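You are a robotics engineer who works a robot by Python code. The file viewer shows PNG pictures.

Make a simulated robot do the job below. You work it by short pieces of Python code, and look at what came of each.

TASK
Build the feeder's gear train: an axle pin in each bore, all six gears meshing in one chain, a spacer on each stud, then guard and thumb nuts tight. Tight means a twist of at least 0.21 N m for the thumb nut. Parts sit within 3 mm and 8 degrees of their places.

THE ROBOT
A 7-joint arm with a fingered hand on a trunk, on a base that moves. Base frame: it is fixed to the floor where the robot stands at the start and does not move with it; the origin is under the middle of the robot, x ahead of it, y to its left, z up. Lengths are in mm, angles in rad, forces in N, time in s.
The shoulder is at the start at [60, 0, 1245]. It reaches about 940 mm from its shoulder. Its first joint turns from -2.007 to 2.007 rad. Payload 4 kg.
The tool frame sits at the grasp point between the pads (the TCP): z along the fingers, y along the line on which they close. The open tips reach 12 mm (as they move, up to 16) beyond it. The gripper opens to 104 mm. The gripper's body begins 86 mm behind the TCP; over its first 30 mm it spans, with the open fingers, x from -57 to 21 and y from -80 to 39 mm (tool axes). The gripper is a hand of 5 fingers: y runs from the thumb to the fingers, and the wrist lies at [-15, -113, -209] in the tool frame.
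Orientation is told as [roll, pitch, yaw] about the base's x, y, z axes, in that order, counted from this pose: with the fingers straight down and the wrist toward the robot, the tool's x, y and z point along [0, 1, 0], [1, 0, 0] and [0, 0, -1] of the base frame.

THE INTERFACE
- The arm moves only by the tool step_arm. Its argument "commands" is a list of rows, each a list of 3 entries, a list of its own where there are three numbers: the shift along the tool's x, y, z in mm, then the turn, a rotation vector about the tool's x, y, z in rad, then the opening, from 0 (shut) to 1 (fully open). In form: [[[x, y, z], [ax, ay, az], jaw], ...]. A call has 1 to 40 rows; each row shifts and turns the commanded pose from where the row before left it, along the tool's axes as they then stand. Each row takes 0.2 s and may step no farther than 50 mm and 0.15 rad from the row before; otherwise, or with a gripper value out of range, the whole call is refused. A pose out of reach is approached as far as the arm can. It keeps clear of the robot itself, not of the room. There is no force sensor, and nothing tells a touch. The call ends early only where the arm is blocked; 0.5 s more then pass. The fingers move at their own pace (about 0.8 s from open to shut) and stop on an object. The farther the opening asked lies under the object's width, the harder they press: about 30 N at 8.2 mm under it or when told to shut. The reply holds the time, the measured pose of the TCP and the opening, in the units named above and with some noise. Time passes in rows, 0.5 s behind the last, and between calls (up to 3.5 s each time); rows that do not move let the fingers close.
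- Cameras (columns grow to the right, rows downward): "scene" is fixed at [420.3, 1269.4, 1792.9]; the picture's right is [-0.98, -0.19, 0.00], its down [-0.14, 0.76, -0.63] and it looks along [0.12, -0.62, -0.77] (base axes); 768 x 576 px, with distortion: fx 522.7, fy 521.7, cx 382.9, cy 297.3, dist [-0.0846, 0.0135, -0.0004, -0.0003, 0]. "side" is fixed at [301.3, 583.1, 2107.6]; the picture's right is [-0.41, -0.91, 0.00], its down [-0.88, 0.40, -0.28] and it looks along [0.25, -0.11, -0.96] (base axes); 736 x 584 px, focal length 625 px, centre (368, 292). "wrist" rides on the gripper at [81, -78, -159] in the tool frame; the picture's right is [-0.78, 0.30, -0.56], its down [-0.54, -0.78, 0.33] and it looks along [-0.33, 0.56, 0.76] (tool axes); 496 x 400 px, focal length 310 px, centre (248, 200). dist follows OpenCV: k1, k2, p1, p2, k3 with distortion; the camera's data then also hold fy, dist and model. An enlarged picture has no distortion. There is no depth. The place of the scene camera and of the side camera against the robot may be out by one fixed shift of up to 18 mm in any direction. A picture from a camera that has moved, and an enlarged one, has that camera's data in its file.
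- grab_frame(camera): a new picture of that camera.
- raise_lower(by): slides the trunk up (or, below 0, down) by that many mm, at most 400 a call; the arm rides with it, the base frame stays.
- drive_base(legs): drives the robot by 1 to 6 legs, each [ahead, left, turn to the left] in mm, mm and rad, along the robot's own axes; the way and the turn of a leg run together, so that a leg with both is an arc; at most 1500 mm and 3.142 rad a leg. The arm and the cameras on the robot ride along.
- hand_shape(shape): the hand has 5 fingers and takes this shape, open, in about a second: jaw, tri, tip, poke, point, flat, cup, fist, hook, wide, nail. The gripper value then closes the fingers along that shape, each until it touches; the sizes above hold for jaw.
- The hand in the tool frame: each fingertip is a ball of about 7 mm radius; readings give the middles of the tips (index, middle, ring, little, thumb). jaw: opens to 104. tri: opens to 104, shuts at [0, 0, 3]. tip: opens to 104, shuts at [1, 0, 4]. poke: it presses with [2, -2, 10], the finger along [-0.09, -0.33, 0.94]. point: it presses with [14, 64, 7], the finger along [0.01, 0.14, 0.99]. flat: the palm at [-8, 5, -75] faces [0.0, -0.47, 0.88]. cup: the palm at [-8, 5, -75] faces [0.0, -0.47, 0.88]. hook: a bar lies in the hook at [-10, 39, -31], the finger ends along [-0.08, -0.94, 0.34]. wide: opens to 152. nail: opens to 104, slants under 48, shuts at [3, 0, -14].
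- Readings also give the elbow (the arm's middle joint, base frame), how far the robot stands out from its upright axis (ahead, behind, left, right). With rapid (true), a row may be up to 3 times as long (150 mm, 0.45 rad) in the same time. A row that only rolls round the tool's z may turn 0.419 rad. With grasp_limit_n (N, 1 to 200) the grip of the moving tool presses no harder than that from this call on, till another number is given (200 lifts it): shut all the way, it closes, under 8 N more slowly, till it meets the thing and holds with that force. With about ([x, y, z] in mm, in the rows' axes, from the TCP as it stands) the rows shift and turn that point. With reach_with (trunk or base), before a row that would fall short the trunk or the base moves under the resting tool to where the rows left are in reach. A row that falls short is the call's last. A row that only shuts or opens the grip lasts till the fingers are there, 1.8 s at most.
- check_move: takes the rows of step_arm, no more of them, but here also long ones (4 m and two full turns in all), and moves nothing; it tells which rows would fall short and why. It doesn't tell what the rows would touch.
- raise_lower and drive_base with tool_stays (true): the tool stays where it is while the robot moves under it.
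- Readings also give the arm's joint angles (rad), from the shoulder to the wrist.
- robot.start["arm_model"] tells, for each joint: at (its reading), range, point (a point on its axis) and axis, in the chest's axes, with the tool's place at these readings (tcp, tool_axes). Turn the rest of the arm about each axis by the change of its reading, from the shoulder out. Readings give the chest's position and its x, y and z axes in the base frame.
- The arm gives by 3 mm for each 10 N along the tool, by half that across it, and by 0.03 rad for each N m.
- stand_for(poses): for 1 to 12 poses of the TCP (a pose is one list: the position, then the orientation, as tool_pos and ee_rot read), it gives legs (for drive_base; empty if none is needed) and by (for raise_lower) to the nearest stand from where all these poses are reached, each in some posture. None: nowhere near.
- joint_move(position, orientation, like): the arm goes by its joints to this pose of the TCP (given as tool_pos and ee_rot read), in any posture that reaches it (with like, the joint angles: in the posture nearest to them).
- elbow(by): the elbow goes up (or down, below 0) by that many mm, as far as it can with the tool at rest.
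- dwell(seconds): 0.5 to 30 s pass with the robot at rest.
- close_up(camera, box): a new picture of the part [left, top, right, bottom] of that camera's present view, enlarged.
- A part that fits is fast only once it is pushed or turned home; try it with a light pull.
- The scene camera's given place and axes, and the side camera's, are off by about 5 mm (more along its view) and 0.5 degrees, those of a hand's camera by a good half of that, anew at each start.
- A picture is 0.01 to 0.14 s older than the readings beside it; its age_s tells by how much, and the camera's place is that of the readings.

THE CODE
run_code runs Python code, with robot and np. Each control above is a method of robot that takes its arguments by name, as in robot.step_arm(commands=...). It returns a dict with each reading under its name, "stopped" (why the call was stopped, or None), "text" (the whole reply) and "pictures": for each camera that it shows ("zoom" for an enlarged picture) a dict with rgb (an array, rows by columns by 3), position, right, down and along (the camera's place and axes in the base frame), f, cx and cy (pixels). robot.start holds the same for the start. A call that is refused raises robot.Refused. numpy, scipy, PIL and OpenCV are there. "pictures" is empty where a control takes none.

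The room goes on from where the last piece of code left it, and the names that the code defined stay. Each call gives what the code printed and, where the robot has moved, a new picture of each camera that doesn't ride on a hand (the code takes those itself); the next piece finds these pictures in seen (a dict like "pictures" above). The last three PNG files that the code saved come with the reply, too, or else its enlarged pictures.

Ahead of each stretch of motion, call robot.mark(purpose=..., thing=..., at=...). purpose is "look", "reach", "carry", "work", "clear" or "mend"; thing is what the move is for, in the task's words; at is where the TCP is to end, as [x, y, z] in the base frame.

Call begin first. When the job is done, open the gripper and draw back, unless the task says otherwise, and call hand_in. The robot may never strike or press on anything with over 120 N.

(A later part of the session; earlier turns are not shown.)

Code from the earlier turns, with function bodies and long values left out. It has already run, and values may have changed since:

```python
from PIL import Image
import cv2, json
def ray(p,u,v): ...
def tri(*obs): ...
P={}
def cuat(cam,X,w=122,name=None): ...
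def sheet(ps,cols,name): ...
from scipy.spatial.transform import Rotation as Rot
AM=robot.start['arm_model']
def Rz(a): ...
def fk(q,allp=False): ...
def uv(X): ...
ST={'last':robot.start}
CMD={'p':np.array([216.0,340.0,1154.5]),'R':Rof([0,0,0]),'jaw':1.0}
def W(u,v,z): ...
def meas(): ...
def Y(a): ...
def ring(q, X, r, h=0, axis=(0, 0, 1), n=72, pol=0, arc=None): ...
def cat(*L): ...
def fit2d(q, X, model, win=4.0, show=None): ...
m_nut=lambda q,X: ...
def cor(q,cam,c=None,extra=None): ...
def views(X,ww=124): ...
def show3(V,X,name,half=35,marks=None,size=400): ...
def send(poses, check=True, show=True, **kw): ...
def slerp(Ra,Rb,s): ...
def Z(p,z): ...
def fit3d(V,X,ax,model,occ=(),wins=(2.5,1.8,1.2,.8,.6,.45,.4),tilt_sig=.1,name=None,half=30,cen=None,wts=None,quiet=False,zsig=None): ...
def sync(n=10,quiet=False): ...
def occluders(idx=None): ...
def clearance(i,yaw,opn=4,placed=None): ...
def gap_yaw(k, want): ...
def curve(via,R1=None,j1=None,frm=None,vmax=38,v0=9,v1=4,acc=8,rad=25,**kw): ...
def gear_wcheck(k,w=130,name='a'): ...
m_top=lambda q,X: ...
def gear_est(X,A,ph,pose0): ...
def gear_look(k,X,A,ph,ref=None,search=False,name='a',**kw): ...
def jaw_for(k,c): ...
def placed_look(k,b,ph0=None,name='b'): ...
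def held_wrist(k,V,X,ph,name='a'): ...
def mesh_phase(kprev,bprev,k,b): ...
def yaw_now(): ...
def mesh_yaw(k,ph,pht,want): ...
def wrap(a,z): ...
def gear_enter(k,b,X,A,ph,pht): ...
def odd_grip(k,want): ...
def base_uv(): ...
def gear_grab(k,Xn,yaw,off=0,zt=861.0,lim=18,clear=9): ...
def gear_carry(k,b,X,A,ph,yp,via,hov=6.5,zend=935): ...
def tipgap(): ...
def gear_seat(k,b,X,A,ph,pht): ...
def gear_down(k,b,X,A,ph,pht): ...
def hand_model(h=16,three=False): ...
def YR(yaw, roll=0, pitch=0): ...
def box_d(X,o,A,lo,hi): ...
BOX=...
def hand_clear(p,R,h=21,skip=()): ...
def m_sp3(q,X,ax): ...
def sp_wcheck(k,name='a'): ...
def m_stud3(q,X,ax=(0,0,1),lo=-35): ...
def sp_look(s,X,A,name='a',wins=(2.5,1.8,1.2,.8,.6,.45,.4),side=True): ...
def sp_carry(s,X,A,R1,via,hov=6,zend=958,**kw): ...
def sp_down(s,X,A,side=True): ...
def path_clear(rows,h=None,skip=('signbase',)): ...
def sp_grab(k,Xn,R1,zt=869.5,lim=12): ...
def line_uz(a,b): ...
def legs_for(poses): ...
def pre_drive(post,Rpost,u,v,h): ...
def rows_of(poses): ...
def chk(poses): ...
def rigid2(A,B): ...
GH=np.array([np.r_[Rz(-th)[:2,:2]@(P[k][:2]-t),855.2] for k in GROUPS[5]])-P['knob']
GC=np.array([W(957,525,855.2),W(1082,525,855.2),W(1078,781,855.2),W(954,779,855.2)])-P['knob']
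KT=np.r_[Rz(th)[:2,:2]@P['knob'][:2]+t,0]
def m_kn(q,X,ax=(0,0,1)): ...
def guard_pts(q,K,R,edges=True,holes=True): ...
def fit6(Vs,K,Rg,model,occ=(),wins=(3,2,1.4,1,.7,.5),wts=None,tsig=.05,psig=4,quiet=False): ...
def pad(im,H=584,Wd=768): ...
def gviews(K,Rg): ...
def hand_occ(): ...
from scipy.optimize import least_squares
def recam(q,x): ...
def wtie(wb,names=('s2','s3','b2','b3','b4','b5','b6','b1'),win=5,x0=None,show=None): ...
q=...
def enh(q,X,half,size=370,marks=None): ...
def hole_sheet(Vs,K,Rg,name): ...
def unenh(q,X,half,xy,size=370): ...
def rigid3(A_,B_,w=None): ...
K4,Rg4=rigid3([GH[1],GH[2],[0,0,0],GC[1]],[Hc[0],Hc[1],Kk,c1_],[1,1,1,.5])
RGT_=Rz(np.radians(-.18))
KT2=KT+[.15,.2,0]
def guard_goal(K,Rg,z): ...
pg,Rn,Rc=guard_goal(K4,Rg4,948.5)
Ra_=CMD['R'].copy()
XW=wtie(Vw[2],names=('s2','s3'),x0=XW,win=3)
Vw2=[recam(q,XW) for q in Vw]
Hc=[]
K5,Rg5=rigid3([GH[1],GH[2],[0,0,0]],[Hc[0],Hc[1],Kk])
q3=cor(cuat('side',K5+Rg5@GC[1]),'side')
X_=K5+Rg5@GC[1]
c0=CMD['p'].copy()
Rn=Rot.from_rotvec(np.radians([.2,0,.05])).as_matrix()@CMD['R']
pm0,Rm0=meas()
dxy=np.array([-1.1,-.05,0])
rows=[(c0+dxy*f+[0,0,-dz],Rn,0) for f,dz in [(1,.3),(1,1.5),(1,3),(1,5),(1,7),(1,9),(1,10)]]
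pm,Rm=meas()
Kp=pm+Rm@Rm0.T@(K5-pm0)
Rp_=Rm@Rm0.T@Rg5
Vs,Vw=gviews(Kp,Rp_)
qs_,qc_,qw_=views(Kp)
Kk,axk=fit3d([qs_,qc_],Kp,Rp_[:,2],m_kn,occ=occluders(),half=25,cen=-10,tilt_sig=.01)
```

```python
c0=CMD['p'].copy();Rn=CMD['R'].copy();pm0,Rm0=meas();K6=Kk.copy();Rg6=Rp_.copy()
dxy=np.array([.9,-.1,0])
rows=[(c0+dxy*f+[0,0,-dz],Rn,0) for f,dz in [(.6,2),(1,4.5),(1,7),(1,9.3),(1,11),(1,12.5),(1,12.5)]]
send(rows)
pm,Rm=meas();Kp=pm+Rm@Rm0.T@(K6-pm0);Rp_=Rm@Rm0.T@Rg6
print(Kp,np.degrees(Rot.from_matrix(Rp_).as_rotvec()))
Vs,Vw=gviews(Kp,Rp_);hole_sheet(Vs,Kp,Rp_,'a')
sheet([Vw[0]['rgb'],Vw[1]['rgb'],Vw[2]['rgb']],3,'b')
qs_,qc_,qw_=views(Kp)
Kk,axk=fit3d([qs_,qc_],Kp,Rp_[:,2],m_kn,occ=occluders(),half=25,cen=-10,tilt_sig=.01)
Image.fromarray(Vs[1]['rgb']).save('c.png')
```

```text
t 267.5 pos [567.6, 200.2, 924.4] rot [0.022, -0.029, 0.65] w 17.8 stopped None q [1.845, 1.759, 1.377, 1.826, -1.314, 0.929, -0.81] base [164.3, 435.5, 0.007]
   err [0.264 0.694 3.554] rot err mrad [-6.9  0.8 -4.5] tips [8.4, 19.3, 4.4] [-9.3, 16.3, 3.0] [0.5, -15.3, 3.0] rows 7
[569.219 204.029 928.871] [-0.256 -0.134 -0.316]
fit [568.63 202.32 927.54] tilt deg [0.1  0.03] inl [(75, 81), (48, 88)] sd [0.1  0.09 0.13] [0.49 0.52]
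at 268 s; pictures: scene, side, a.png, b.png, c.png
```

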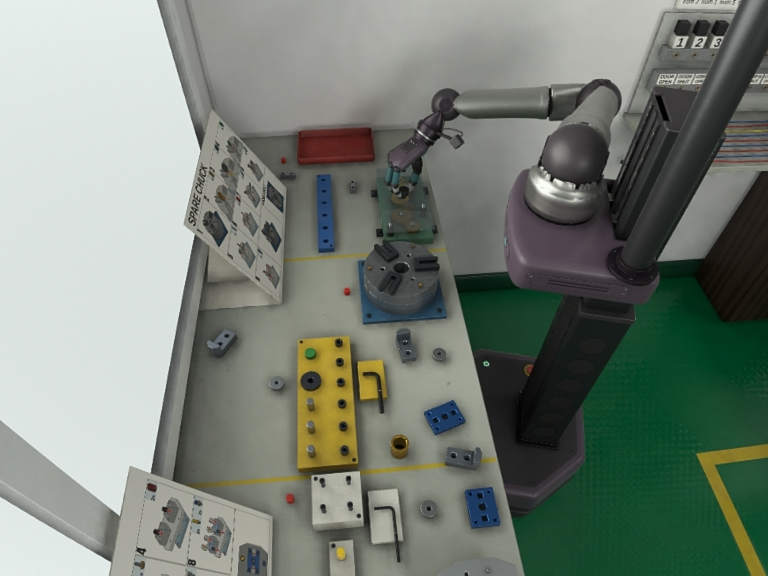

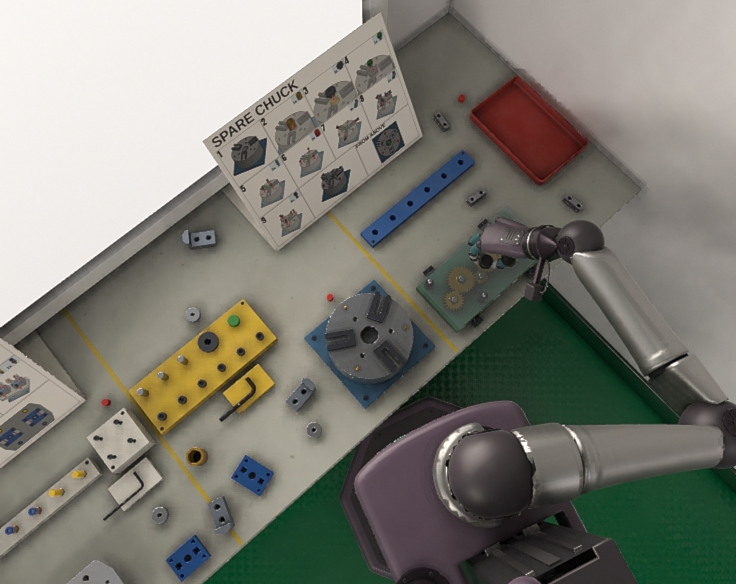

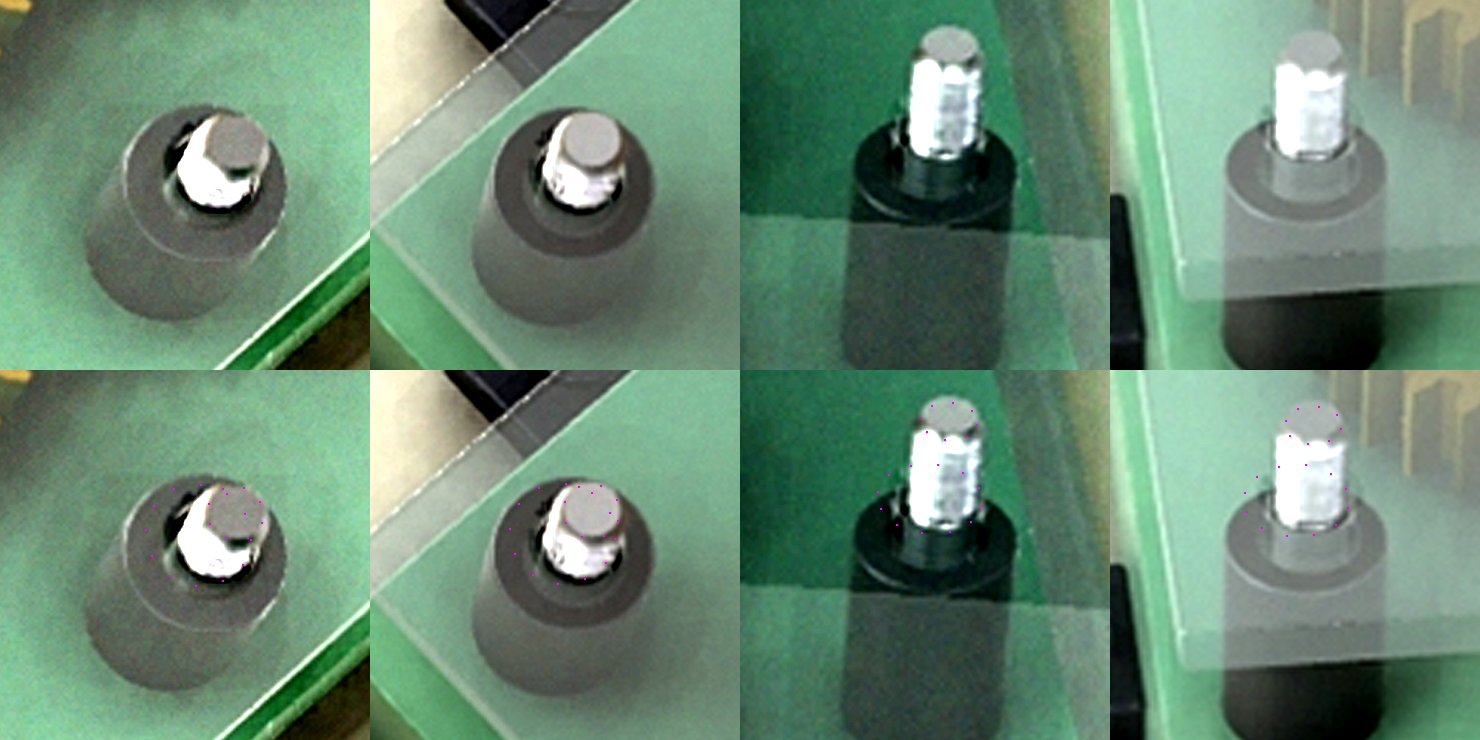

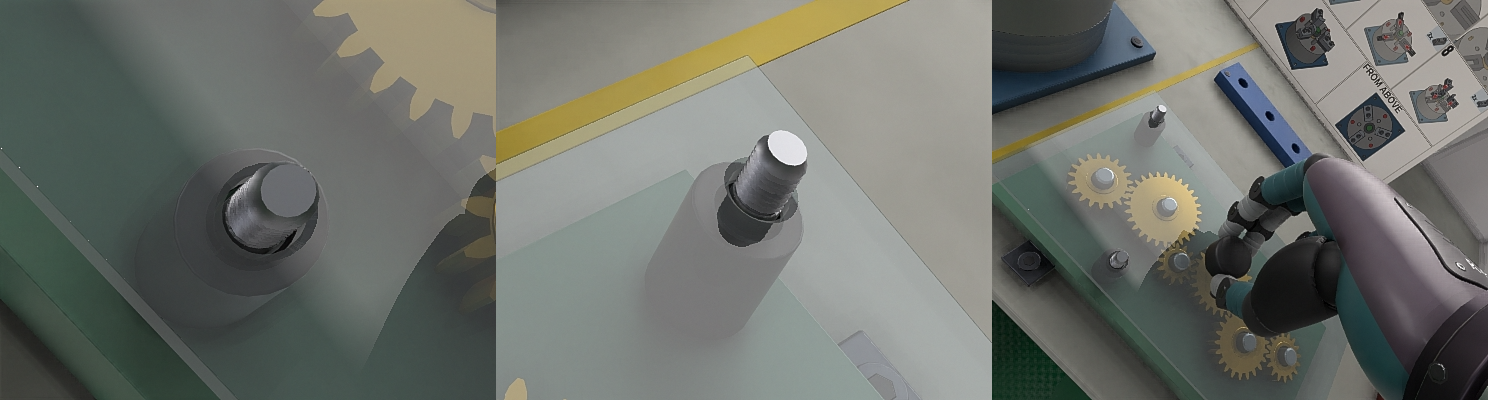

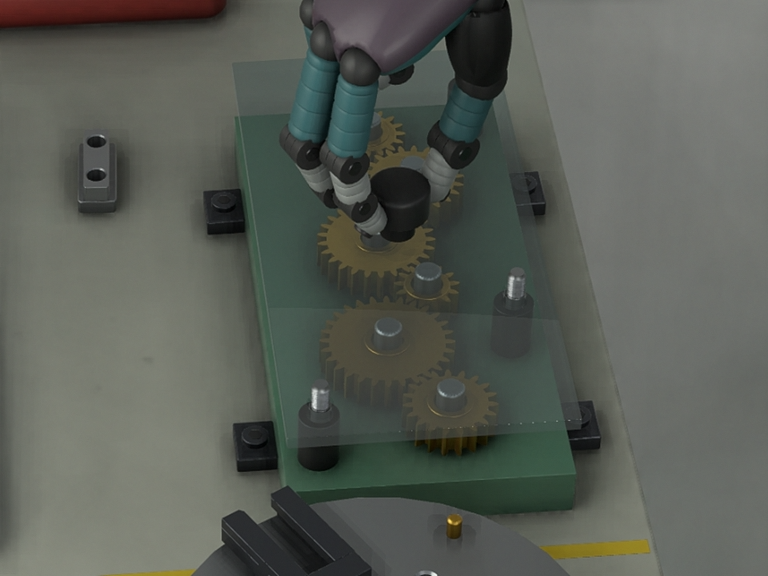

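```python
KNOB=Kk.copy()
print(ST['last']['text'])
import re
def first_short(poses):
    t=robot.check_move(commands=rows_of(poses))['text'].split('\n')[0]
    if t.startswith('every row'): return None,t
    m_=re.search(r'rows? (\d+)',t);return (int(m_.group(1)) if m_ else -1),t
def sweep_lim(X,stand,dz=0,sgn=1,y0=0,step=10,n=26):
    ps=[]
    f=lambda p_,R_:(pre_drive(p_,R_,*stand)[0]-[0,0,dz],pre_drive(p_,R_,*stand)[1],0) if stand else (p_-[0,0,dz],R_,0)
    ps=[f(Z(X,980),Y(y0)),f(X,Y(y0))]+[f(X,Y(y0+sgn*step*(i+1))) for i in range(n)]
    k,t=first_short(ps);return (y0+sgn*step*n if k is None else y0+sgn*step*(k-3)),t
X_=Z(P['s2top'],915)
print(sweep_lim(X_,None));print(sweep_lim(X_,None,sgn=-1))
print(sweep_lim(X_,(170,300,0.007)));print(sweep_lim(X_,(170,300,0.007),sgn=-1))
```

```text
clock: 267.5
tool_pos: [567.6, 200.2, 924.4]
ee_rot: [0.022, -0.029, 0.65]
gripper_width: 17.8
shape: tri
fingertips: [[8.4, 19.3, 4.4], [-9.3, 16.3, 3.0], [-24.3, -3.3, -65.0], [-36.6, -5.3, -70.9], [0.5, -15.3, 3.0]]
joint angles: [1.845, 1.759, 1.377, 1.826, -1.314, 0.929, -0.81]
elbow: [139.4, 102.7, 1175.8]
joints allow a turn about the tool's z of: [1.92, -2.618]
trunk travel left (down, up): [-823.0, 167.0]
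robot x, y, heading: [164.3, 435.5, 0.007]
stands out: [453.0, 276.0, 276.0, 398.0]
chest position: [166.8, 434.2, 1242.6]
chest axes: [[0.9999, 0.0132, -0.0001], [-0.0132, 0.9999, 0.0009], [0.0001, -0.0009, 1.0]]
(260, 'every row is in reach')
(-260, 'every row is in reach')
(200, 'would fall short: row 23, 24, 25, 26, 27, 28 (row 23: joint 7 at its end (1 is at the shoulder); short by 1.0 mm and 0.07 rad; another posture of the arm reaches the last pose; with reach_with the robot looks for a place from which the rows are in reach)')
(-260, 'every row is in reach')
at 268 s; pictures: scene, side
```

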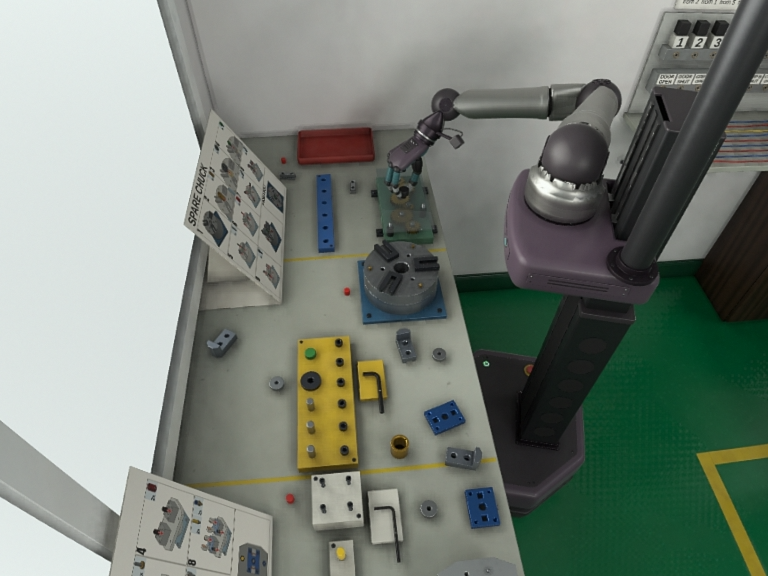

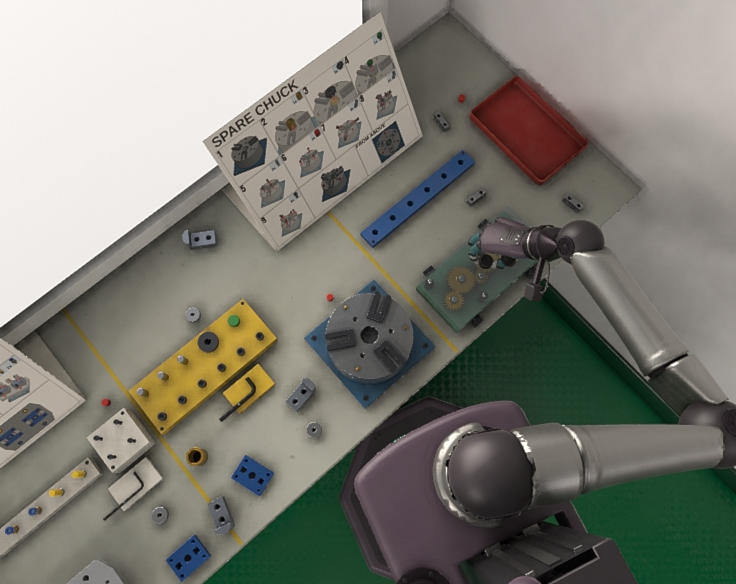

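```python
print(AM)
RNG=np.array(AM['range'])
def chest(stand=None,dz=0):
    r=ST['last'];c=np.array(r['chest position']);A_=np.array(r['chest axes']).T
    if stand:
        x,y,h0=r['robot x, y, heading'];T_=Rz(stand[2]-h0);c=W(stand[0],stand[1],0)+T_@(c-[x,y,0]);A_=T_@A_
    return c+[0,0,dz],A_
def ikstep(q,p_,R_,ch,ez=None):
    c,A_=ch;q=np.array(q,float);q_0=q.copy()
    def f(x):
        pp,RR,ps=fk(x,True);e=np.r_[c+A_@pp-p_,300*Rot.from_matrix(A_@RR@R_.T).as_rotvec(),(x-q_0)*.5]
        if ez is not None: e=np.r_[e,.05*((c+A_@ps[3])[2]-ez)]
        return e
    s_=least_squares(f,q);pp,RR,ps=fk(s_.x,True);return s_.x,c+A_@ps[3],np.linalg.norm(s_.fun[:6])
qn=np.array(ST['last']['joint angles']);pp,RR,ps=fk(qn,True);c_,A_=chest();print(c_+A_@pp,[ (c_+A_@x).round() for x in ps])
def sweep_model(k,stand,dz=0,ez=None,ys=range(-200,201,40)):
    ch=chest(stand,dz);X_=Z(P[k+'top'],915);out={}
    q_,_,_=ikstep(qn,X_,Y(0),ch,ez)
    for sg in (1,-1):
        q1=q_.copy()
        for y_ in range(0,sg*201,sg*10):
            q1,el,er=ikstep(q1,X_,Y(y_),ch,ez);out[y_]=(q1,el,er)
    print(k,stand,dz)
    for y_ in ys: q1,el,er=out[y_];print('  ',y_,q1.round(2),uv(el).round(),round(er,1),'margin',np.minimum(q1-RNG[:,0],RNG[:,1]-q1).min().round(2),np.minimum(q1-RNG[:,0],RNG[:,1]-q1).argmin()+1)
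for k in ('s1','s2','s3'): sweep_model(k,None,ez=1220)
for k in ('s1','s2','s3'): sweep_model(k,(170,300,.007),ez=1220)
```

```text
{'at': [-1.24686, 0.16982, 0.20769, 2.1033, -0.84945, 0.98192, 1.98095], 'range': [[-1.95477, 1.95477], [-0.31416, 2.70526], [-2.56563, 2.56563], [0.03491, 2.6529], [-2.86234, 2.86234], [-2.00713, 2.00713], [-3.00197, 3.00197]], 'point': [[59.7, -1.8, -99.9], [59.7, -1.9, 0.1], [65.3, 14.8, 103.6], [78.5, 53.6, 345.2], [86.2, 139.2, 273.3], [102.6, 321.0, 120.6], [144.7, 321.1, 64.6]], 'axis': [[0.0002, 0.0015, -1.0], [-0.948, 0.3183, 0.0003], [0.0536, 0.1587, 0.9859], [-0.9923, 0.1187, 0.0348], [0.0688, 0.7638, -0.6417], [-0.7325, -0.398, -0.5523], [0.6015, 0.0017, -0.7989]], 'slides': [False, False, False, False, False, False, False], 'tcp': [215.9, 336.4, -88.7], 'tool_axes': [[-0.0004, 1.0, 0.0018], [1.0, 0.0004, -0.0004], [-0.0004, 0.0018, -1.0]]}
[567.464 199.029 923.404] [array([ 227.,  433., 1143.]), array([ 226.,  433., 1243.]), array([ 200.,  333., 1223.]), array([ 138.,  101., 1176.]), array([ 249.,  104., 1161.]), array([ 484.,  111., 1129.]), array([ 518.,  138., 1074.])]
s1 None 0
   -200 [ 1.27  1.63  1.3   1.23 -1.51  1.94  3.19] [ 348.    3. 1220.] 0.0 margin -0.19 7
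   -160 [ 1.35  1.63  1.3   1.53 -1.89  1.89  2.72] [ 323.    4. 1220.] 0.0 margin 0.12 6
   -120 [ 1.51  1.63  1.27  1.82 -2.24  1.67  2.21] [ 265.   11. 1220.] 0.0 margin 0.33 6
   -80 [ 1.75  1.63  1.24  1.98 -2.44  1.24  1.6 ] [ 186.   38. 1220.] 0.0 margin 0.2 1
   -40 [ 1.93  1.63  1.25  1.92 -2.15  0.74  0.68] [ 134.   70. 1220.] 0.0 margin 0.03 1
   0 [ 1.9   1.63  1.28  1.68 -1.26  0.74 -0.69] [ 143.   63. 1220.] 0.0 margin 0.06 1
   40 [ 1.71  1.63  1.3   1.37 -0.91  1.18 -1.52] [ 201.   31. 1220.] 0.0 margin 0.25 1
   80 [ 1.47  1.63  1.29  1.12 -0.93  1.6  -2.09] [ 278.    9. 1220.] 0.0 margin 0.41 6
   120 [ 1.31  1.63  1.29  1.07 -1.17  1.86 -2.61] [ 334.    3. 1220.] 0.0 margin 0.15 6
   160 [ 1.27  1.63  1.3   1.23 -1.51  1.94 -3.1 ] [ 348.    3. 1220.] 0.0 margin -0.09 7
   200 [ 1.35  1.63  1.29  1.53 -1.89  1.89 -3.57] [ 323.    4. 1220.] 0.0 margin -0.56 7
s2 None 0
   -200 [ 1.31  1.63  1.28  1.71 -1.37  1.86  3.65] [ 335.    3. 1220.] 0.0 margin -0.65 7
   -160 [ 1.28  1.63  1.25  1.91 -1.71  1.94  3.19] [ 346.    3. 1220.] 0.0 margin -0.19 7
   -120 [ 1.37  1.63  1.19  2.15 -2.14  1.87  2.66] [ 316.    4. 1220.] 0.0 margin 0.14 6
   -80 [ 1.62  1.63  1.11  2.34 -2.55  1.55  2.01] [ 230.   21. 1220.] 0.0 margin 0.31 4
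   -40 [ 1.94  1.63  1.11  2.35 -2.57  0.96  1.18] [ 129.   73. 1220.] 0.0 margin 0.01 1
   0 [ 2.03  1.63  1.19  2.17 -1.77  0.65 -0.12] [ 106.   91. 1220.] 0.0 margin -0.07 1
   40 [ 1.88  1.63  1.25  1.92 -1.13  0.95 -1.17] [ 148.   60. 1220.] 0.0 margin 0.08 1
   80 [ 1.65  1.63  1.28  1.72 -1.02  1.35 -1.74] [ 219.   24. 1220.] 0.0 margin 0.31 1
   120 [ 1.44  1.63  1.29  1.64 -1.13  1.67 -2.2 ] [ 289.    7. 1220.] 0.0 margin 0.34 6
   160 [ 1.31  1.63  1.28  1.71 -1.37  1.86 -2.63] [ 335.    3. 1220.] 0.0 margin 0.14 6
   200 [ 1.28  1.63  1.25  1.91 -1.71  1.94 -3.09] [ 346.    3. 1220.] 0.0 margin -0.09 7
s3 None 0
   -200 [ 1.01  1.63  1.29  1.57 -1.25  1.81  3.79] [ 437.   18. 1220.] 0.0 margin -0.79 7
   -160 [ 0.95  1.63  1.28  1.73 -1.56  1.93  3.33] [ 459.   25. 1220.] 0.0 margin -0.33 7
   -120 [ 0.99  1.63  1.24  1.98 -1.95  1.91  2.84] [ 445.   20. 1220.] 0.0 margin 0.09 6
   -80 [ 1.17  1.63  1.17  2.21 -2.38  1.7   2.26] [ 383.    6. 1220.] 0.0 margin 0.3 6
   -40 [ 1.48  1.63  1.13  2.31 -2.6   1.2   1.54] [ 277.    9. 1220.] 0.0 margin 0.26 5
   0 [ 1.67  1.63  1.18  2.19 -2.15  0.69  0.48] [ 213.   27. 1220.] 0.0 margin 0.29 1
   40 [ 1.6   1.63  1.24  1.95 -1.28  0.79 -0.83] [ 235.   19. 1220.] 0.0 margin 0.35 1
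   80 [ 1.39  1.63  1.28  1.71 -1.    1.2  -1.54] [ 306.    5. 1220.] 0.0 margin 0.56 1
   120 [ 1.17  1.63  1.29  1.56 -1.04  1.57 -2.04] [ 383.    6. 1220.] 0.0 margin 0.44 6
   160 [ 1.01  1.63  1.29  1.57 -1.25  1.81 -2.49] [ 437.   18. 1220.] 0.0 margin 0.19 6
   200 [ 0.95  1.63  1.28  1.73 -1.56  1.93 -2.95] [ 459.   25. 1220.] 0.0 margin 0.05 7
s1 (170, 300, 0.007) 0
   -200 [ 0.99  1.63  1.29  1.13 -1.37  1.93  3.36] [ 335.  -53. 1220.] 0.0 margin -0.36 7
   -160 [ 1.03  1.63  1.3   1.39 -1.74  1.92  2.89] [ 324.  -56. 1220.] 0.0 margin 0.09 6
   -120 [ 1.16  1.63  1.28  1.7  -2.11  1.78  2.41] [ 279.  -66. 1220.] 0.0 margin 0.23 6
   -80 [ 1.38  1.63  1.25  1.93 -2.39  1.43  1.85] [ 203.  -68. 1220.] 0.0 margin 0.47 5
   -40 [ 1.6   1.63  1.24  1.96 -2.35  0.91  1.1 ] [ 127.  -54. 1220.] 0.0 margin 0.36 1
   0 [ 1.65  1.63  1.27  1.77 -1.58  0.65 -0.19] [ 109.  -48. 1220.] 0.0 margin 0.3 1
   40 [ 1.51  1.63  1.3   1.48 -0.97  1.   -1.26] [ 157.  -62. 1220.] 0.0 margin 0.45 1
   80 [ 1.28  1.63  1.3   1.19 -0.89  1.46 -1.88] [ 237.  -69. 1220.] 0.0 margin 0.55 6
   120 [ 1.08  1.63  1.29  1.04 -1.06  1.78 -2.42] [ 306.  -60. 1220.] 0.0 margin 0.22 6
   160 [ 0.99  1.63  1.29  1.13 -1.37  1.92 -2.92] [ 335.  -53. 1220.] 0.0 margin 0.08 7
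   200 [ 1.03  1.63  1.3   1.39 -1.74  1.92 -3.39] [ 324.  -56. 1220.] 0.0 margin -0.39 7
s2 (170, 300, 0.007) 0
   -200 [ 0.96  1.63  1.29  1.52 -1.23  1.81  3.8 ] [ 347.  -49. 1220.] 0.0 margin -0.79 7
   -160 [ 0.89  1.63  1.28  1.68 -1.55  1.93  3.34] [ 368.  -40. 1220.] 0.0 margin -0.34 7
   -120 [ 0.93  1.63  1.25  1.93 -1.93  1.91  2.85] [ 355.  -46. 1220.] 0.0 margin 0.09 6
   -80 [ 1.1   1.63  1.19  2.17 -2.35  1.71  2.28] [ 297.  -62. 1220.] 0.0 margin 0.3 6
   -40 [ 1.4   1.63  1.14  2.28 -2.58  1.23  1.58] [ 195.  -67. 1220.] 0.0 margin 0.28 5
   0 [ 1.6   1.63  1.18  2.18 -2.19  0.71  0.55] [ 127.  -54. 1220.] 0.0 margin 0.36 1
   40 [ 1.54  1.63  1.25  1.94 -1.3   0.77 -0.78] [ 146.  -59. 1220.] 0.0 margin 0.41 1
   80 [ 1.34  1.63  1.28  1.69 -1.    1.18 -1.52] [ 216.  -69. 1220.] 0.0 margin 0.62 1
   120 [ 1.12  1.63  1.29  1.53 -1.03  1.56 -2.03] [ 293.  -63. 1220.] 0.0 margin 0.45 6
   160 [ 0.96  1.63  1.29  1.52 -1.23  1.81 -2.49] [ 347.  -49. 1220.] 0.0 margin 0.2 6
   200 [ 0.89  1.63  1.28  1.68 -1.55  1.93 -2.95] [ 368.  -40. 1220.] 0.0 margin 0.06 7
s3 (170, 300, 0.007) 0
   -200 [ 0.64  1.63  1.3   1.26 -1.14  1.8   3.83] [ 442.    4. 1220.] 0.0 margin -0.83 7
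   -160 [ 0.57  1.63  1.3   1.38 -1.45  1.93  3.35] [ 462.   20. 1220.] 0.0 margin -0.35 7
   -120 [ 0.61  1.63  1.29  1.64 -1.82  1.92  2.87] [ 452.   12. 1220.] 0.0 margin 0.09 6
   -80 [ 0.75  1.63  1.25  1.92 -2.21  1.75  2.35] [ 412.  -17. 1220.] 0.0 margin 0.26 6
   -40 [ 1.    1.63  1.21  2.09 -2.48  1.35  1.74] [ 334.  -53. 1220.] 0.0 margin 0.38 5
   0 [ 1.21  1.63  1.22  2.06 -2.31  0.81  0.89] [ 260.  -68. 1220.] 0.0 margin 0.56 5
   40 [ 1.22  1.63  1.26  1.85 -1.43  0.69 -0.48] [ 258.  -68. 1220.] 0.0 margin 0.74 1
   80 [ 1.05  1.63  1.29  1.56 -0.97  1.09 -1.39] [ 317.  -58. 1220.] 0.0 margin 0.91 1
   120 [ 0.82  1.63  1.3   1.33 -0.95  1.51 -1.95] [ 390.  -30. 1220.] 0.0 margin 0.5 6
   160 [ 0.64  1.63  1.3   1.26 -1.14  1.8  -2.45] [ 442.    4. 1220.] 0.0 margin 0.21 6
   200 [ 0.57  1.63  1.3   1.38 -1.45  1.93 -2.93] [ 462.   20. 1220.] 0.0 margin 0.07 7
at 268 s; pictures: none, as the robot has not moved
```

```python
ims=[];ims2=[];NV={}
for k in ('n1','n2','n3'):
    qs_=cor(cuat('side',P[k]),'side');qc_=cor(cuat('scene',P[k],128),'scene');NV[k]=(qs_,qc_)
    o=[(q,*fit2d(q,P[k],m_nut,3)[0]) for q in (qs_,qc_)];X_,e_=tri(*o);print(k,X_.round(2),np.round(e_,2),P[k].round(2),uv(X_).round(1))
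    for q,L_ in ((qs_,ims),(qc_,ims2)): L_.append(enh(q,X_-[0,0,6],28,size=480,marks=np.vstack([ring(q,X_,15,0,n=12)[0],ring(q,Z(X_,849),15,0,n=12)[0]])))
sheet(ims+ims2,3,'a')
```

```text
n1 [727.4  783.39 864.48] [0.06 0.06] [727.39 783.43 864.66] [917.1 549.3 864.5]
n2 [412.61 647.29 864.49] [0.04 0.04] [412.66 647.32 864.67] [576.8 506.5 864.5]
n3 [387.52 971.71 864.64] [0.11 0.11] [387.51 971.68 864.67] [643.2 825.  864.6]
at 268 s; pictures: a.png
```

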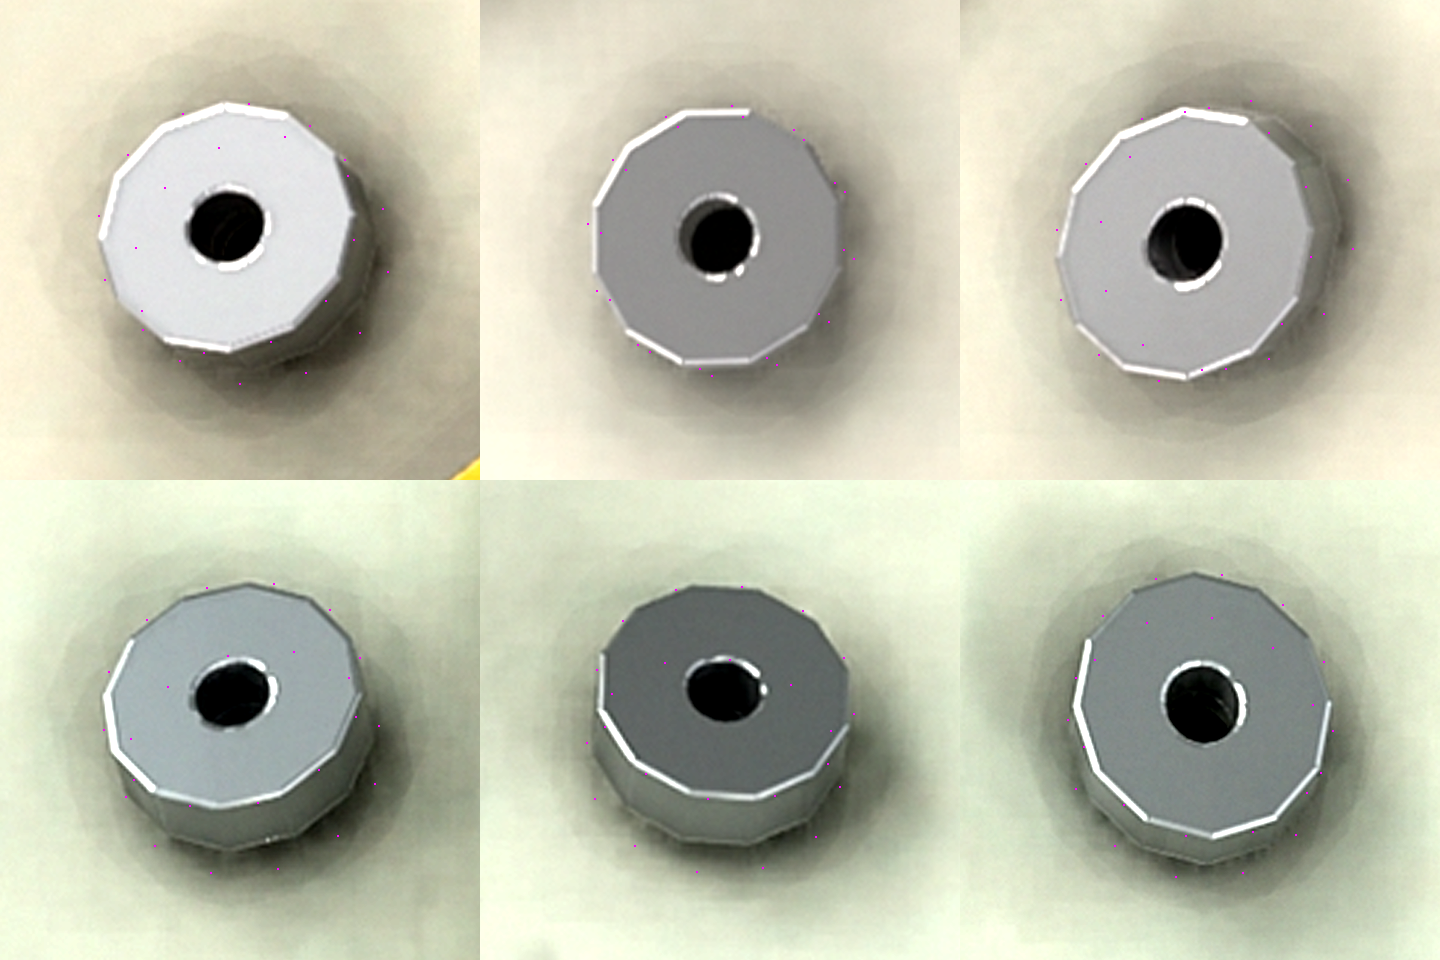

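```python
for k in ('n1','n2','n3'): P[k][2]=864.55
def hand_model(h=16,three=False):
    S_=[]
    for x in (8,-8):
        a=np.array([x,h,4.]);S_+=[(a,a+[0,10,-14],7.8),(a+[0,10,-14],a+[0,20,-33],9.5),(a+[0,20,-33],np.array([x+1,32,-78.]),10)]
    a=np.array([0,-h,2.5]);S_+=[(a,a+[0,-8,-21],8),(a+[0,-8,-21],a+[0,-10,-48],10),(a+[0,-10,-60],np.array([0,-38,-95.]),17)]
    for x,dz in ((-26,-2),(-42,-10)):
        k=np.array([x*1.1,32+dz,-80.+dz]);b=np.array([x,20+dz,-42.+dz]);c=np.array([x,-3+dz*.5,-50.+dz]);S_+=[(k,b,10),(b,c,9.5)]
    for x in (10,-16,-44): S_+=[(np.array([x,26 if x>-40 else 16,-84. if x>-40 else -92]),np.array([x*.7-5,-50,-135.]),14)]
    S_+=[(np.array([-15,-55,-135.]),np.array([-15,-113,-209.]),40),(np.array([-15,-113,-209.]),np.array([-15,-113,-209.]),55),(np.array([81,-78,-159.]),np.array([86,-86,-171.]),22),(np.array([81,-86,-171.]),np.array([15,-86,-171.]),10)]
    return S_
for k in ('n1','n2','n3'):
    print(k,[(y_,hand_clear(P[k],Y(y_),28)) for y_ in (-60,-30,0,20,35,50,65,80)])
qs_,qc_=NV['n1'];sheet([pad(qs_['rgb']),pad(qc_['rgb'])],2,'a')
qs_,qc_=NV['n2'];sheet([pad(qs_['rgb']),pad(qc_['rgb'])],2,'b')
qs_,qc_=NV['n3'];sheet([pad(qs_['rgb']),pad(qc_['rgb'])],2,'c')
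```

```text
n1 [(-60, (6, 'yellow')), (-30, (0, 'yellow')), (0, (-5, 'yellow')), (20, (-3, 'yellow')), (35, (1, 'yellow')), (50, (8, 'yellow')), (65, (14, 'yellow')), (80, (22, 'yellow'))]
n2 [(-60, (-3, 'jaw2')), (-30, (-10, 'jaw2')), (0, (-10, 'jaw2')), (20, (-10, 'jaw2')), (35, (-7, 'jaw2')), (50, (3, 'jaw2')), (65, (3, 'jaw2')), (80, (5, 'jaw2'))]
n3 [(-60, (91, 'yellow')), (-30, (88, 'yellow')), (0, (95, 'yellow')), (20, (97, 'yellow')), (35, (94, 'yellow')), (50, (95, 'yellow')), (65, (96, 'yellow')), (80, (98, 'yellow'))]
at 268 s; pictures: a.png, b.png, c.png
```

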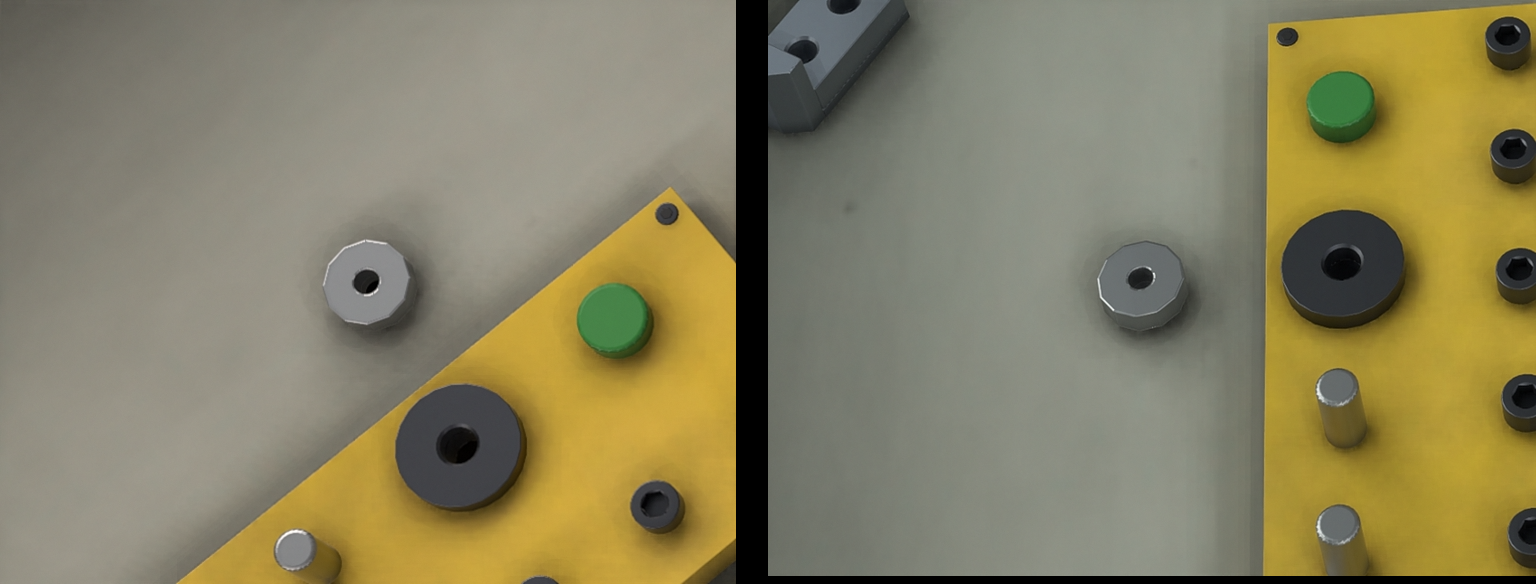

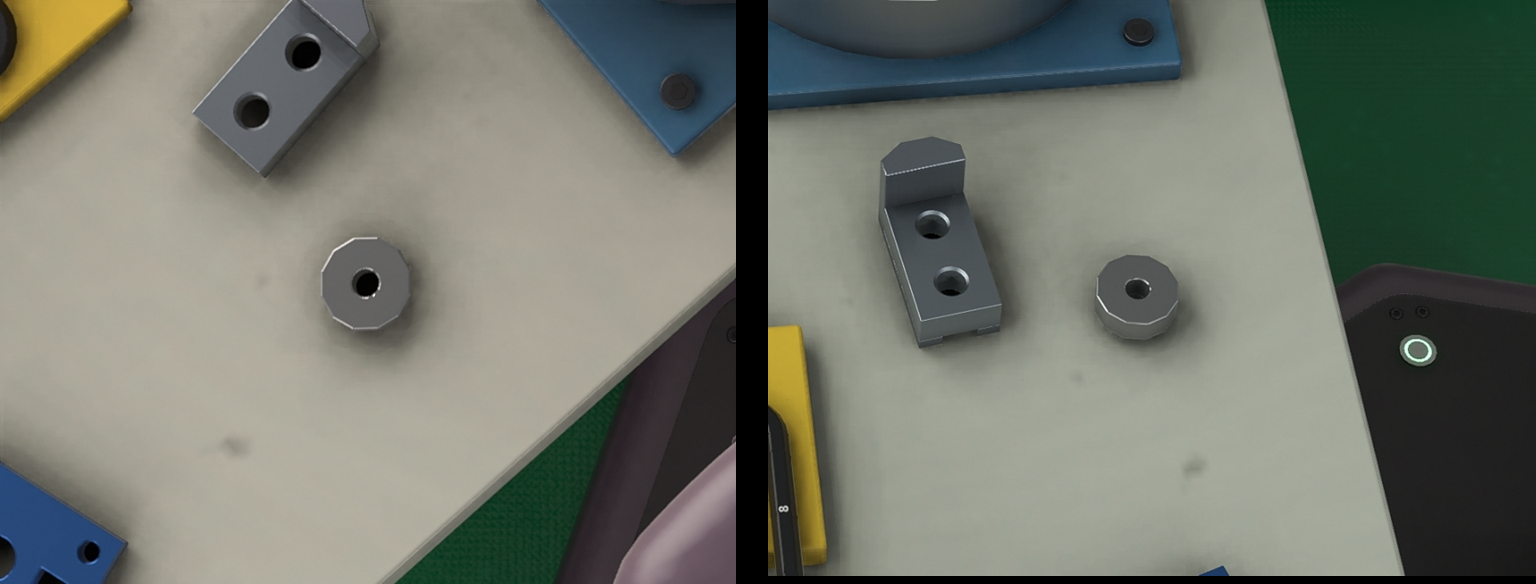

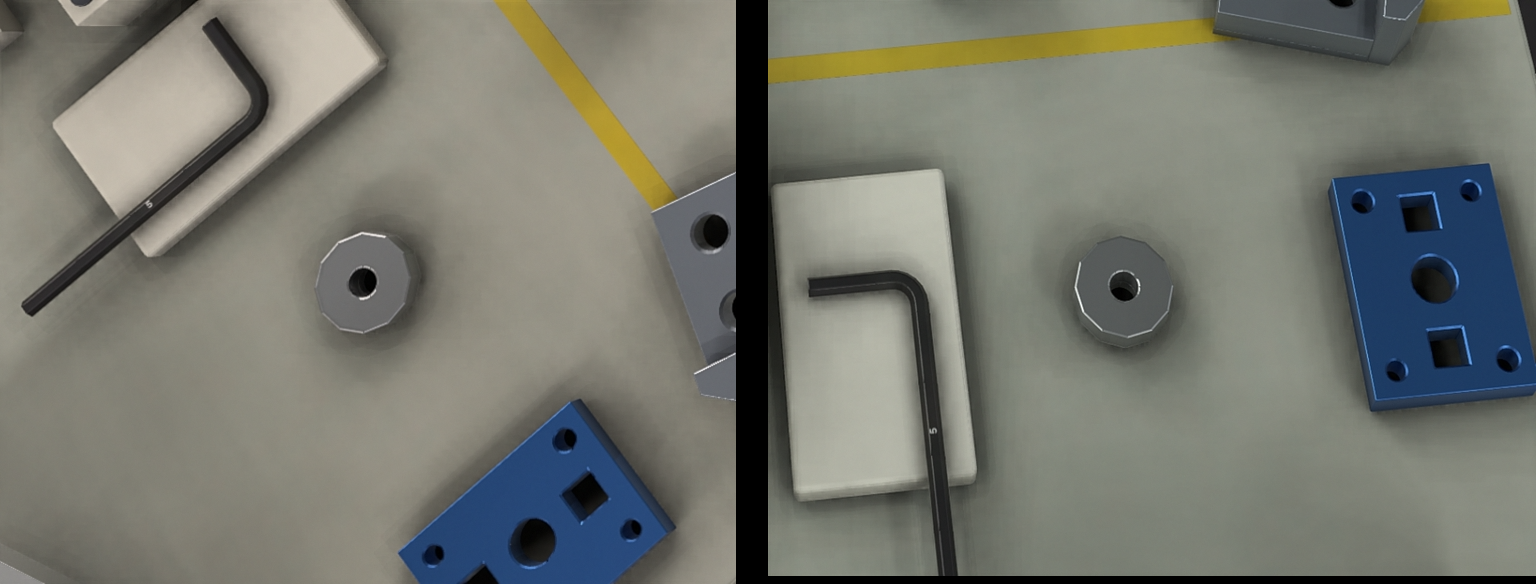

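```python
qs_,qc_=NV['n1']
for nm_,a_,b_ in [('corner',(670,188),(500,24)),('disc',(458,444),(574,262)),('green',(613,319),(572,99)),('pin',(294,549),(569,385))]:
    X_,e_=tri((qs_,*a_),(qc_,*b_));print(nm_,uv(X_).round(1),np.round(e_,2))
qs_,qc_=NV['n2']
for nm_,a_,b_ in [('jaw c1',(263,176),(1001-768,304)),('jaw c2',(193,111),(920-768,321)),('step',(359,54),(964-768,159))]:
    X_,e_=tri((qs_,*a_),(qc_,*b_));print(nm_,uv(X_).round(1),np.round(e_,2))
qs_,qc_=NV['n3']
for nm_,a_,b_ in [('white c1',(385,60),(942-768,170)),('white c2',(150,253),(975-768,478)),('blue',(578,400),(1330-768,178))]:
    X_,e_=tri((qs_,*a_),(qc_,*b_));print(nm_,uv(X_).round(1),np.round(e_,2))
```

```text
corner [874.2 451.  871.2] [0.17 0.17]
disc [846.5 557.9 880.1] [0.09 0.09]
green [846.8 493.2 882.1] [0.29 0.29]
pin [845.5 617.1 902.9] [0.06 0.06]
jaw c1 [625.4 509.8 865.8] [0.92 0.92]
jaw c2 [655.6 514.4 866.3] [0.03 0.03]
step [633.1 461.4 886.8] [1.61 1.61]
white c1 [694.3 783.1 857.2] [0.09 0.09]
white c2 [694.3 872.9 857.1] [0.56 0.56]
blue [573.3 795.9 857.2] [0.48 0.48]
at 268 s; pictures: none, as the robot has not moved
```

```python
RB=BOX['yellow'][1];O3=np.zeros(3)
BOX['yellow']=(O3,RB,np.array([763,451,849]),np.array([874.5,740,872]))
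BOX['ydisc']=(O3,RB,np.array([825,478,849]),np.array([867,579,882.5]))
BOX['ypins']=(O3,RB,np.array([763,605,849]),np.array([853,740,905]))
BOX['jaw2']=(O3,RB,np.array([624,450,849]),np.array([665,515,867]))
BOX['jaw2s']=(O3,RB,np.array([630,445,849]),np.array([665,466,890]))
BOX['white']=(O3,RB,np.array([694,783,849]),np.array([750,920,864]))
BOX['blue3']=(O3,RB,np.array([525,790,849]),np.array([575,865,858]))
JN=39/104
NT_=np.array([0.5,1.5,0.])   # nut axis in the tool frame
Rn=Y(40);print(hand_clear(P['n1']-Rn@NT_,Rn,27))
hov=P['n1']-Rn@NT_+[0,0,30]
c0=CMD['p'].copy();Rc_=CMD['R'].copy()
rel=[(c0+[0,0,2],Rc_,0.25),(c0+[0,0,3.5],Rc_,JN)]
rows=rel+curve([c0+[0,0,85],W(760,300,1010),Z(hov,965),hov],Rn,JN,frm=rel[-1],vmax=42,v0=8,v1=3,acc=8,rad=45,rs=(.1,.8))
rows.append(rows[-1]);print(len(rows),path_clear(rows[4:],27),chk(rows))
robot.mark(purpose='clear',thing='guard',at=(c0+[0,0,60]).tolist())
send(rows[:6])
robot.mark(purpose='reach',thing='thumb nut',at=(P['n1']-Rn@NT_).tolist())
send(rows[6:]);sync()
V=views(P['n1']+[0,0,10]);show3(V,P['n1']+[0,0,10],'a',half=50,size=500,marks=lambda q:ring(q,P['n1'],15,0,n=60)[0])
q=cuat('scene',KNOB+[0,10,-30],128,'b')
```

```text
(9, 'yellow')
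26 (21, 'yellow') every row is in reach
t 269.2 pos [572.9, 214.2, 997.2] rot [0.022, -0.028, 0.658] w 40.1 stopped None q [1.829, 1.646, 1.497, 1.895, -1.229, 0.99, -0.709] base [164.4, 435.5, 0.007]
   err [ 1.496 -0.826  1.996] rot err mrad [-7.2  1.5  1.1] tips [7.7, 25.9, 3.1] [-9.2, 25.9, 2.5] [0.6, -28.5, 3.4] rows 6
t 274.1 pos [729.2, 781.5, 895.6] rot [0.0, 0.005, 0.975] w 40.1 stopped None q [0.234, 1.709, 1.326, 1.428, -1.922, 0.7, 0.401] base [164.4, 435.5, 0.007]
   err [ 2.232 -0.406  1.05 ] rot err mrad [-4.1  2.8 -5.9] tips [7.7, 25.9, 3.1] [-9.2, 25.9, 2.5] [0.6, -28.5, 3.4] rows 20
   sync drift [ 0.48 -0.01 -1.79] [-4.1 -1.2 -1. ] meas-cmd [ 1.75 -0.4   2.84]
at 274 s; pictures: scene, side, a.png, b.png
```

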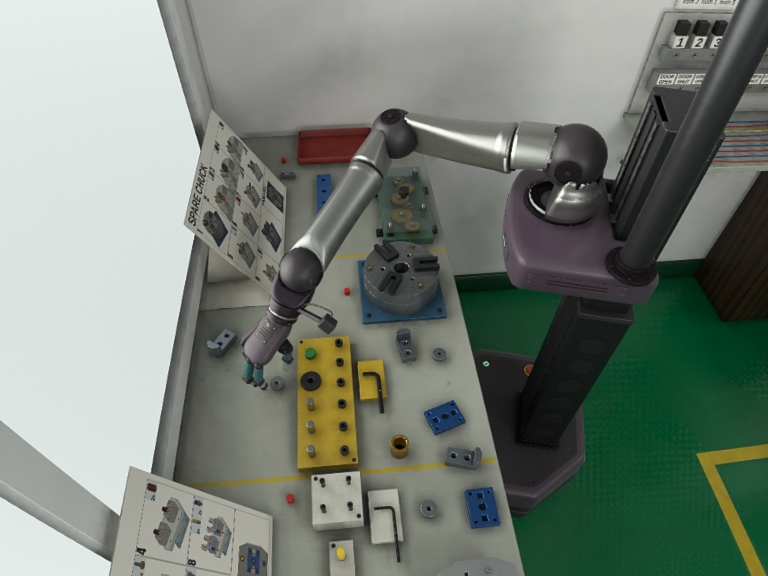

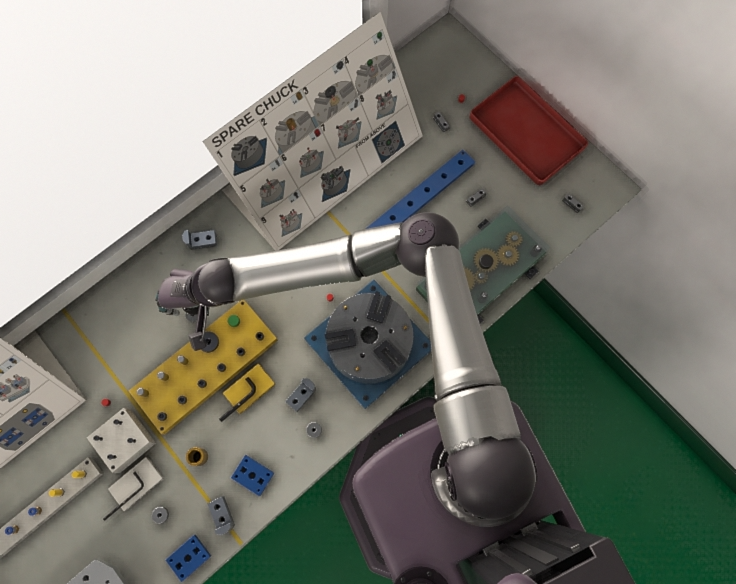

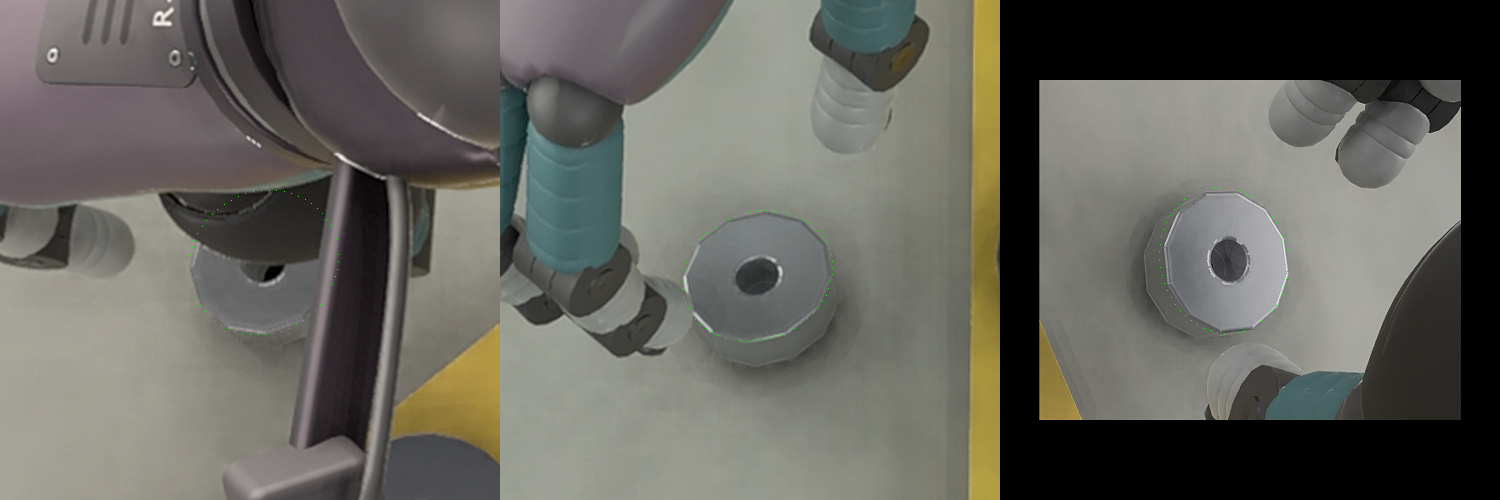

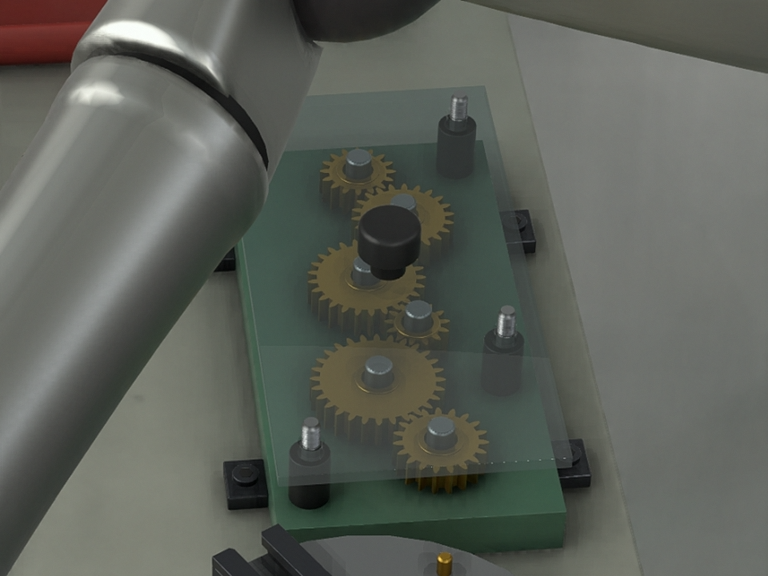

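```python
def ball(q,c,r,away,n=40,lim=.15):
    d=c-q['position'];d/=np.linalg.norm(d);Pp,N,pol=ring(q,c,r,0,d,n=n);a_=away-d*(away@d);a_/=np.linalg.norm(a_)
    m=((Pp-c)/r)@a_>lim;return Pp[m],N[m],pol[m]
def tipmodel(r=6.7,which=(0,1,4)):
    pm,Rm=meas();t=np.array(ST['last']['fingertips'])
    def mod(q,X,ax):
        return cat(*[ball(q,X+Rm@t[i],r,Rm@np.array([0,.4 if i==4 else -.6,.85])) for i in which])
    return mod
def tipfit(V,name='a',r=6.7):
    pm,Rm=meas();X_,_=fit3d(V[:2],pm,[0,0,1],tipmodel(r),name=name,half=45,tilt_sig=1e-4,quiet=False);print('true-meas',(X_-pm).round(2));return X_
def wnut(V,X):
    c_,rms,fr,_=fit2d(V[2],X,m_nut,4);o,d=ray(V[2],*c_);Xw=o+d*(X[2]-o[2])/d[2];print('wrist: nut seen at',(Xw-X).round(2),round(fr,2),'ray',d.round(2));return Xw,d
Xt=tipfit(V);wnut(V,P['n1'])
pm,Rm=meas();Xw,_=fit3d([V[2]],pm,[0,0,1],tipmodel(),name='b',half=45,tilt_sig=1e-4);print(Rm.T@(Xw-pm))
```

```text
fit [727.38 782.29 891.92] tilt deg [0. 0.] inl [(25, 56), (28, 54)] sd [0.09 0.07 0.2 ] [0.01 0.01]
true-meas [-1.82  0.79 -3.68]
wrist: nut seen at [ 0.81 -0.46  0.  ] 0.81 ray [ 0.5   0.08 -0.86]
fit [730.59 781.75 889.21] tilt deg [0. 0.] inl [(29, 54)] sd [0.67 0.16 0.94] [0.01 0.01]
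[-1.009  1.015  6.39 ]
at 274 s; pictures: a.png, b.png
```

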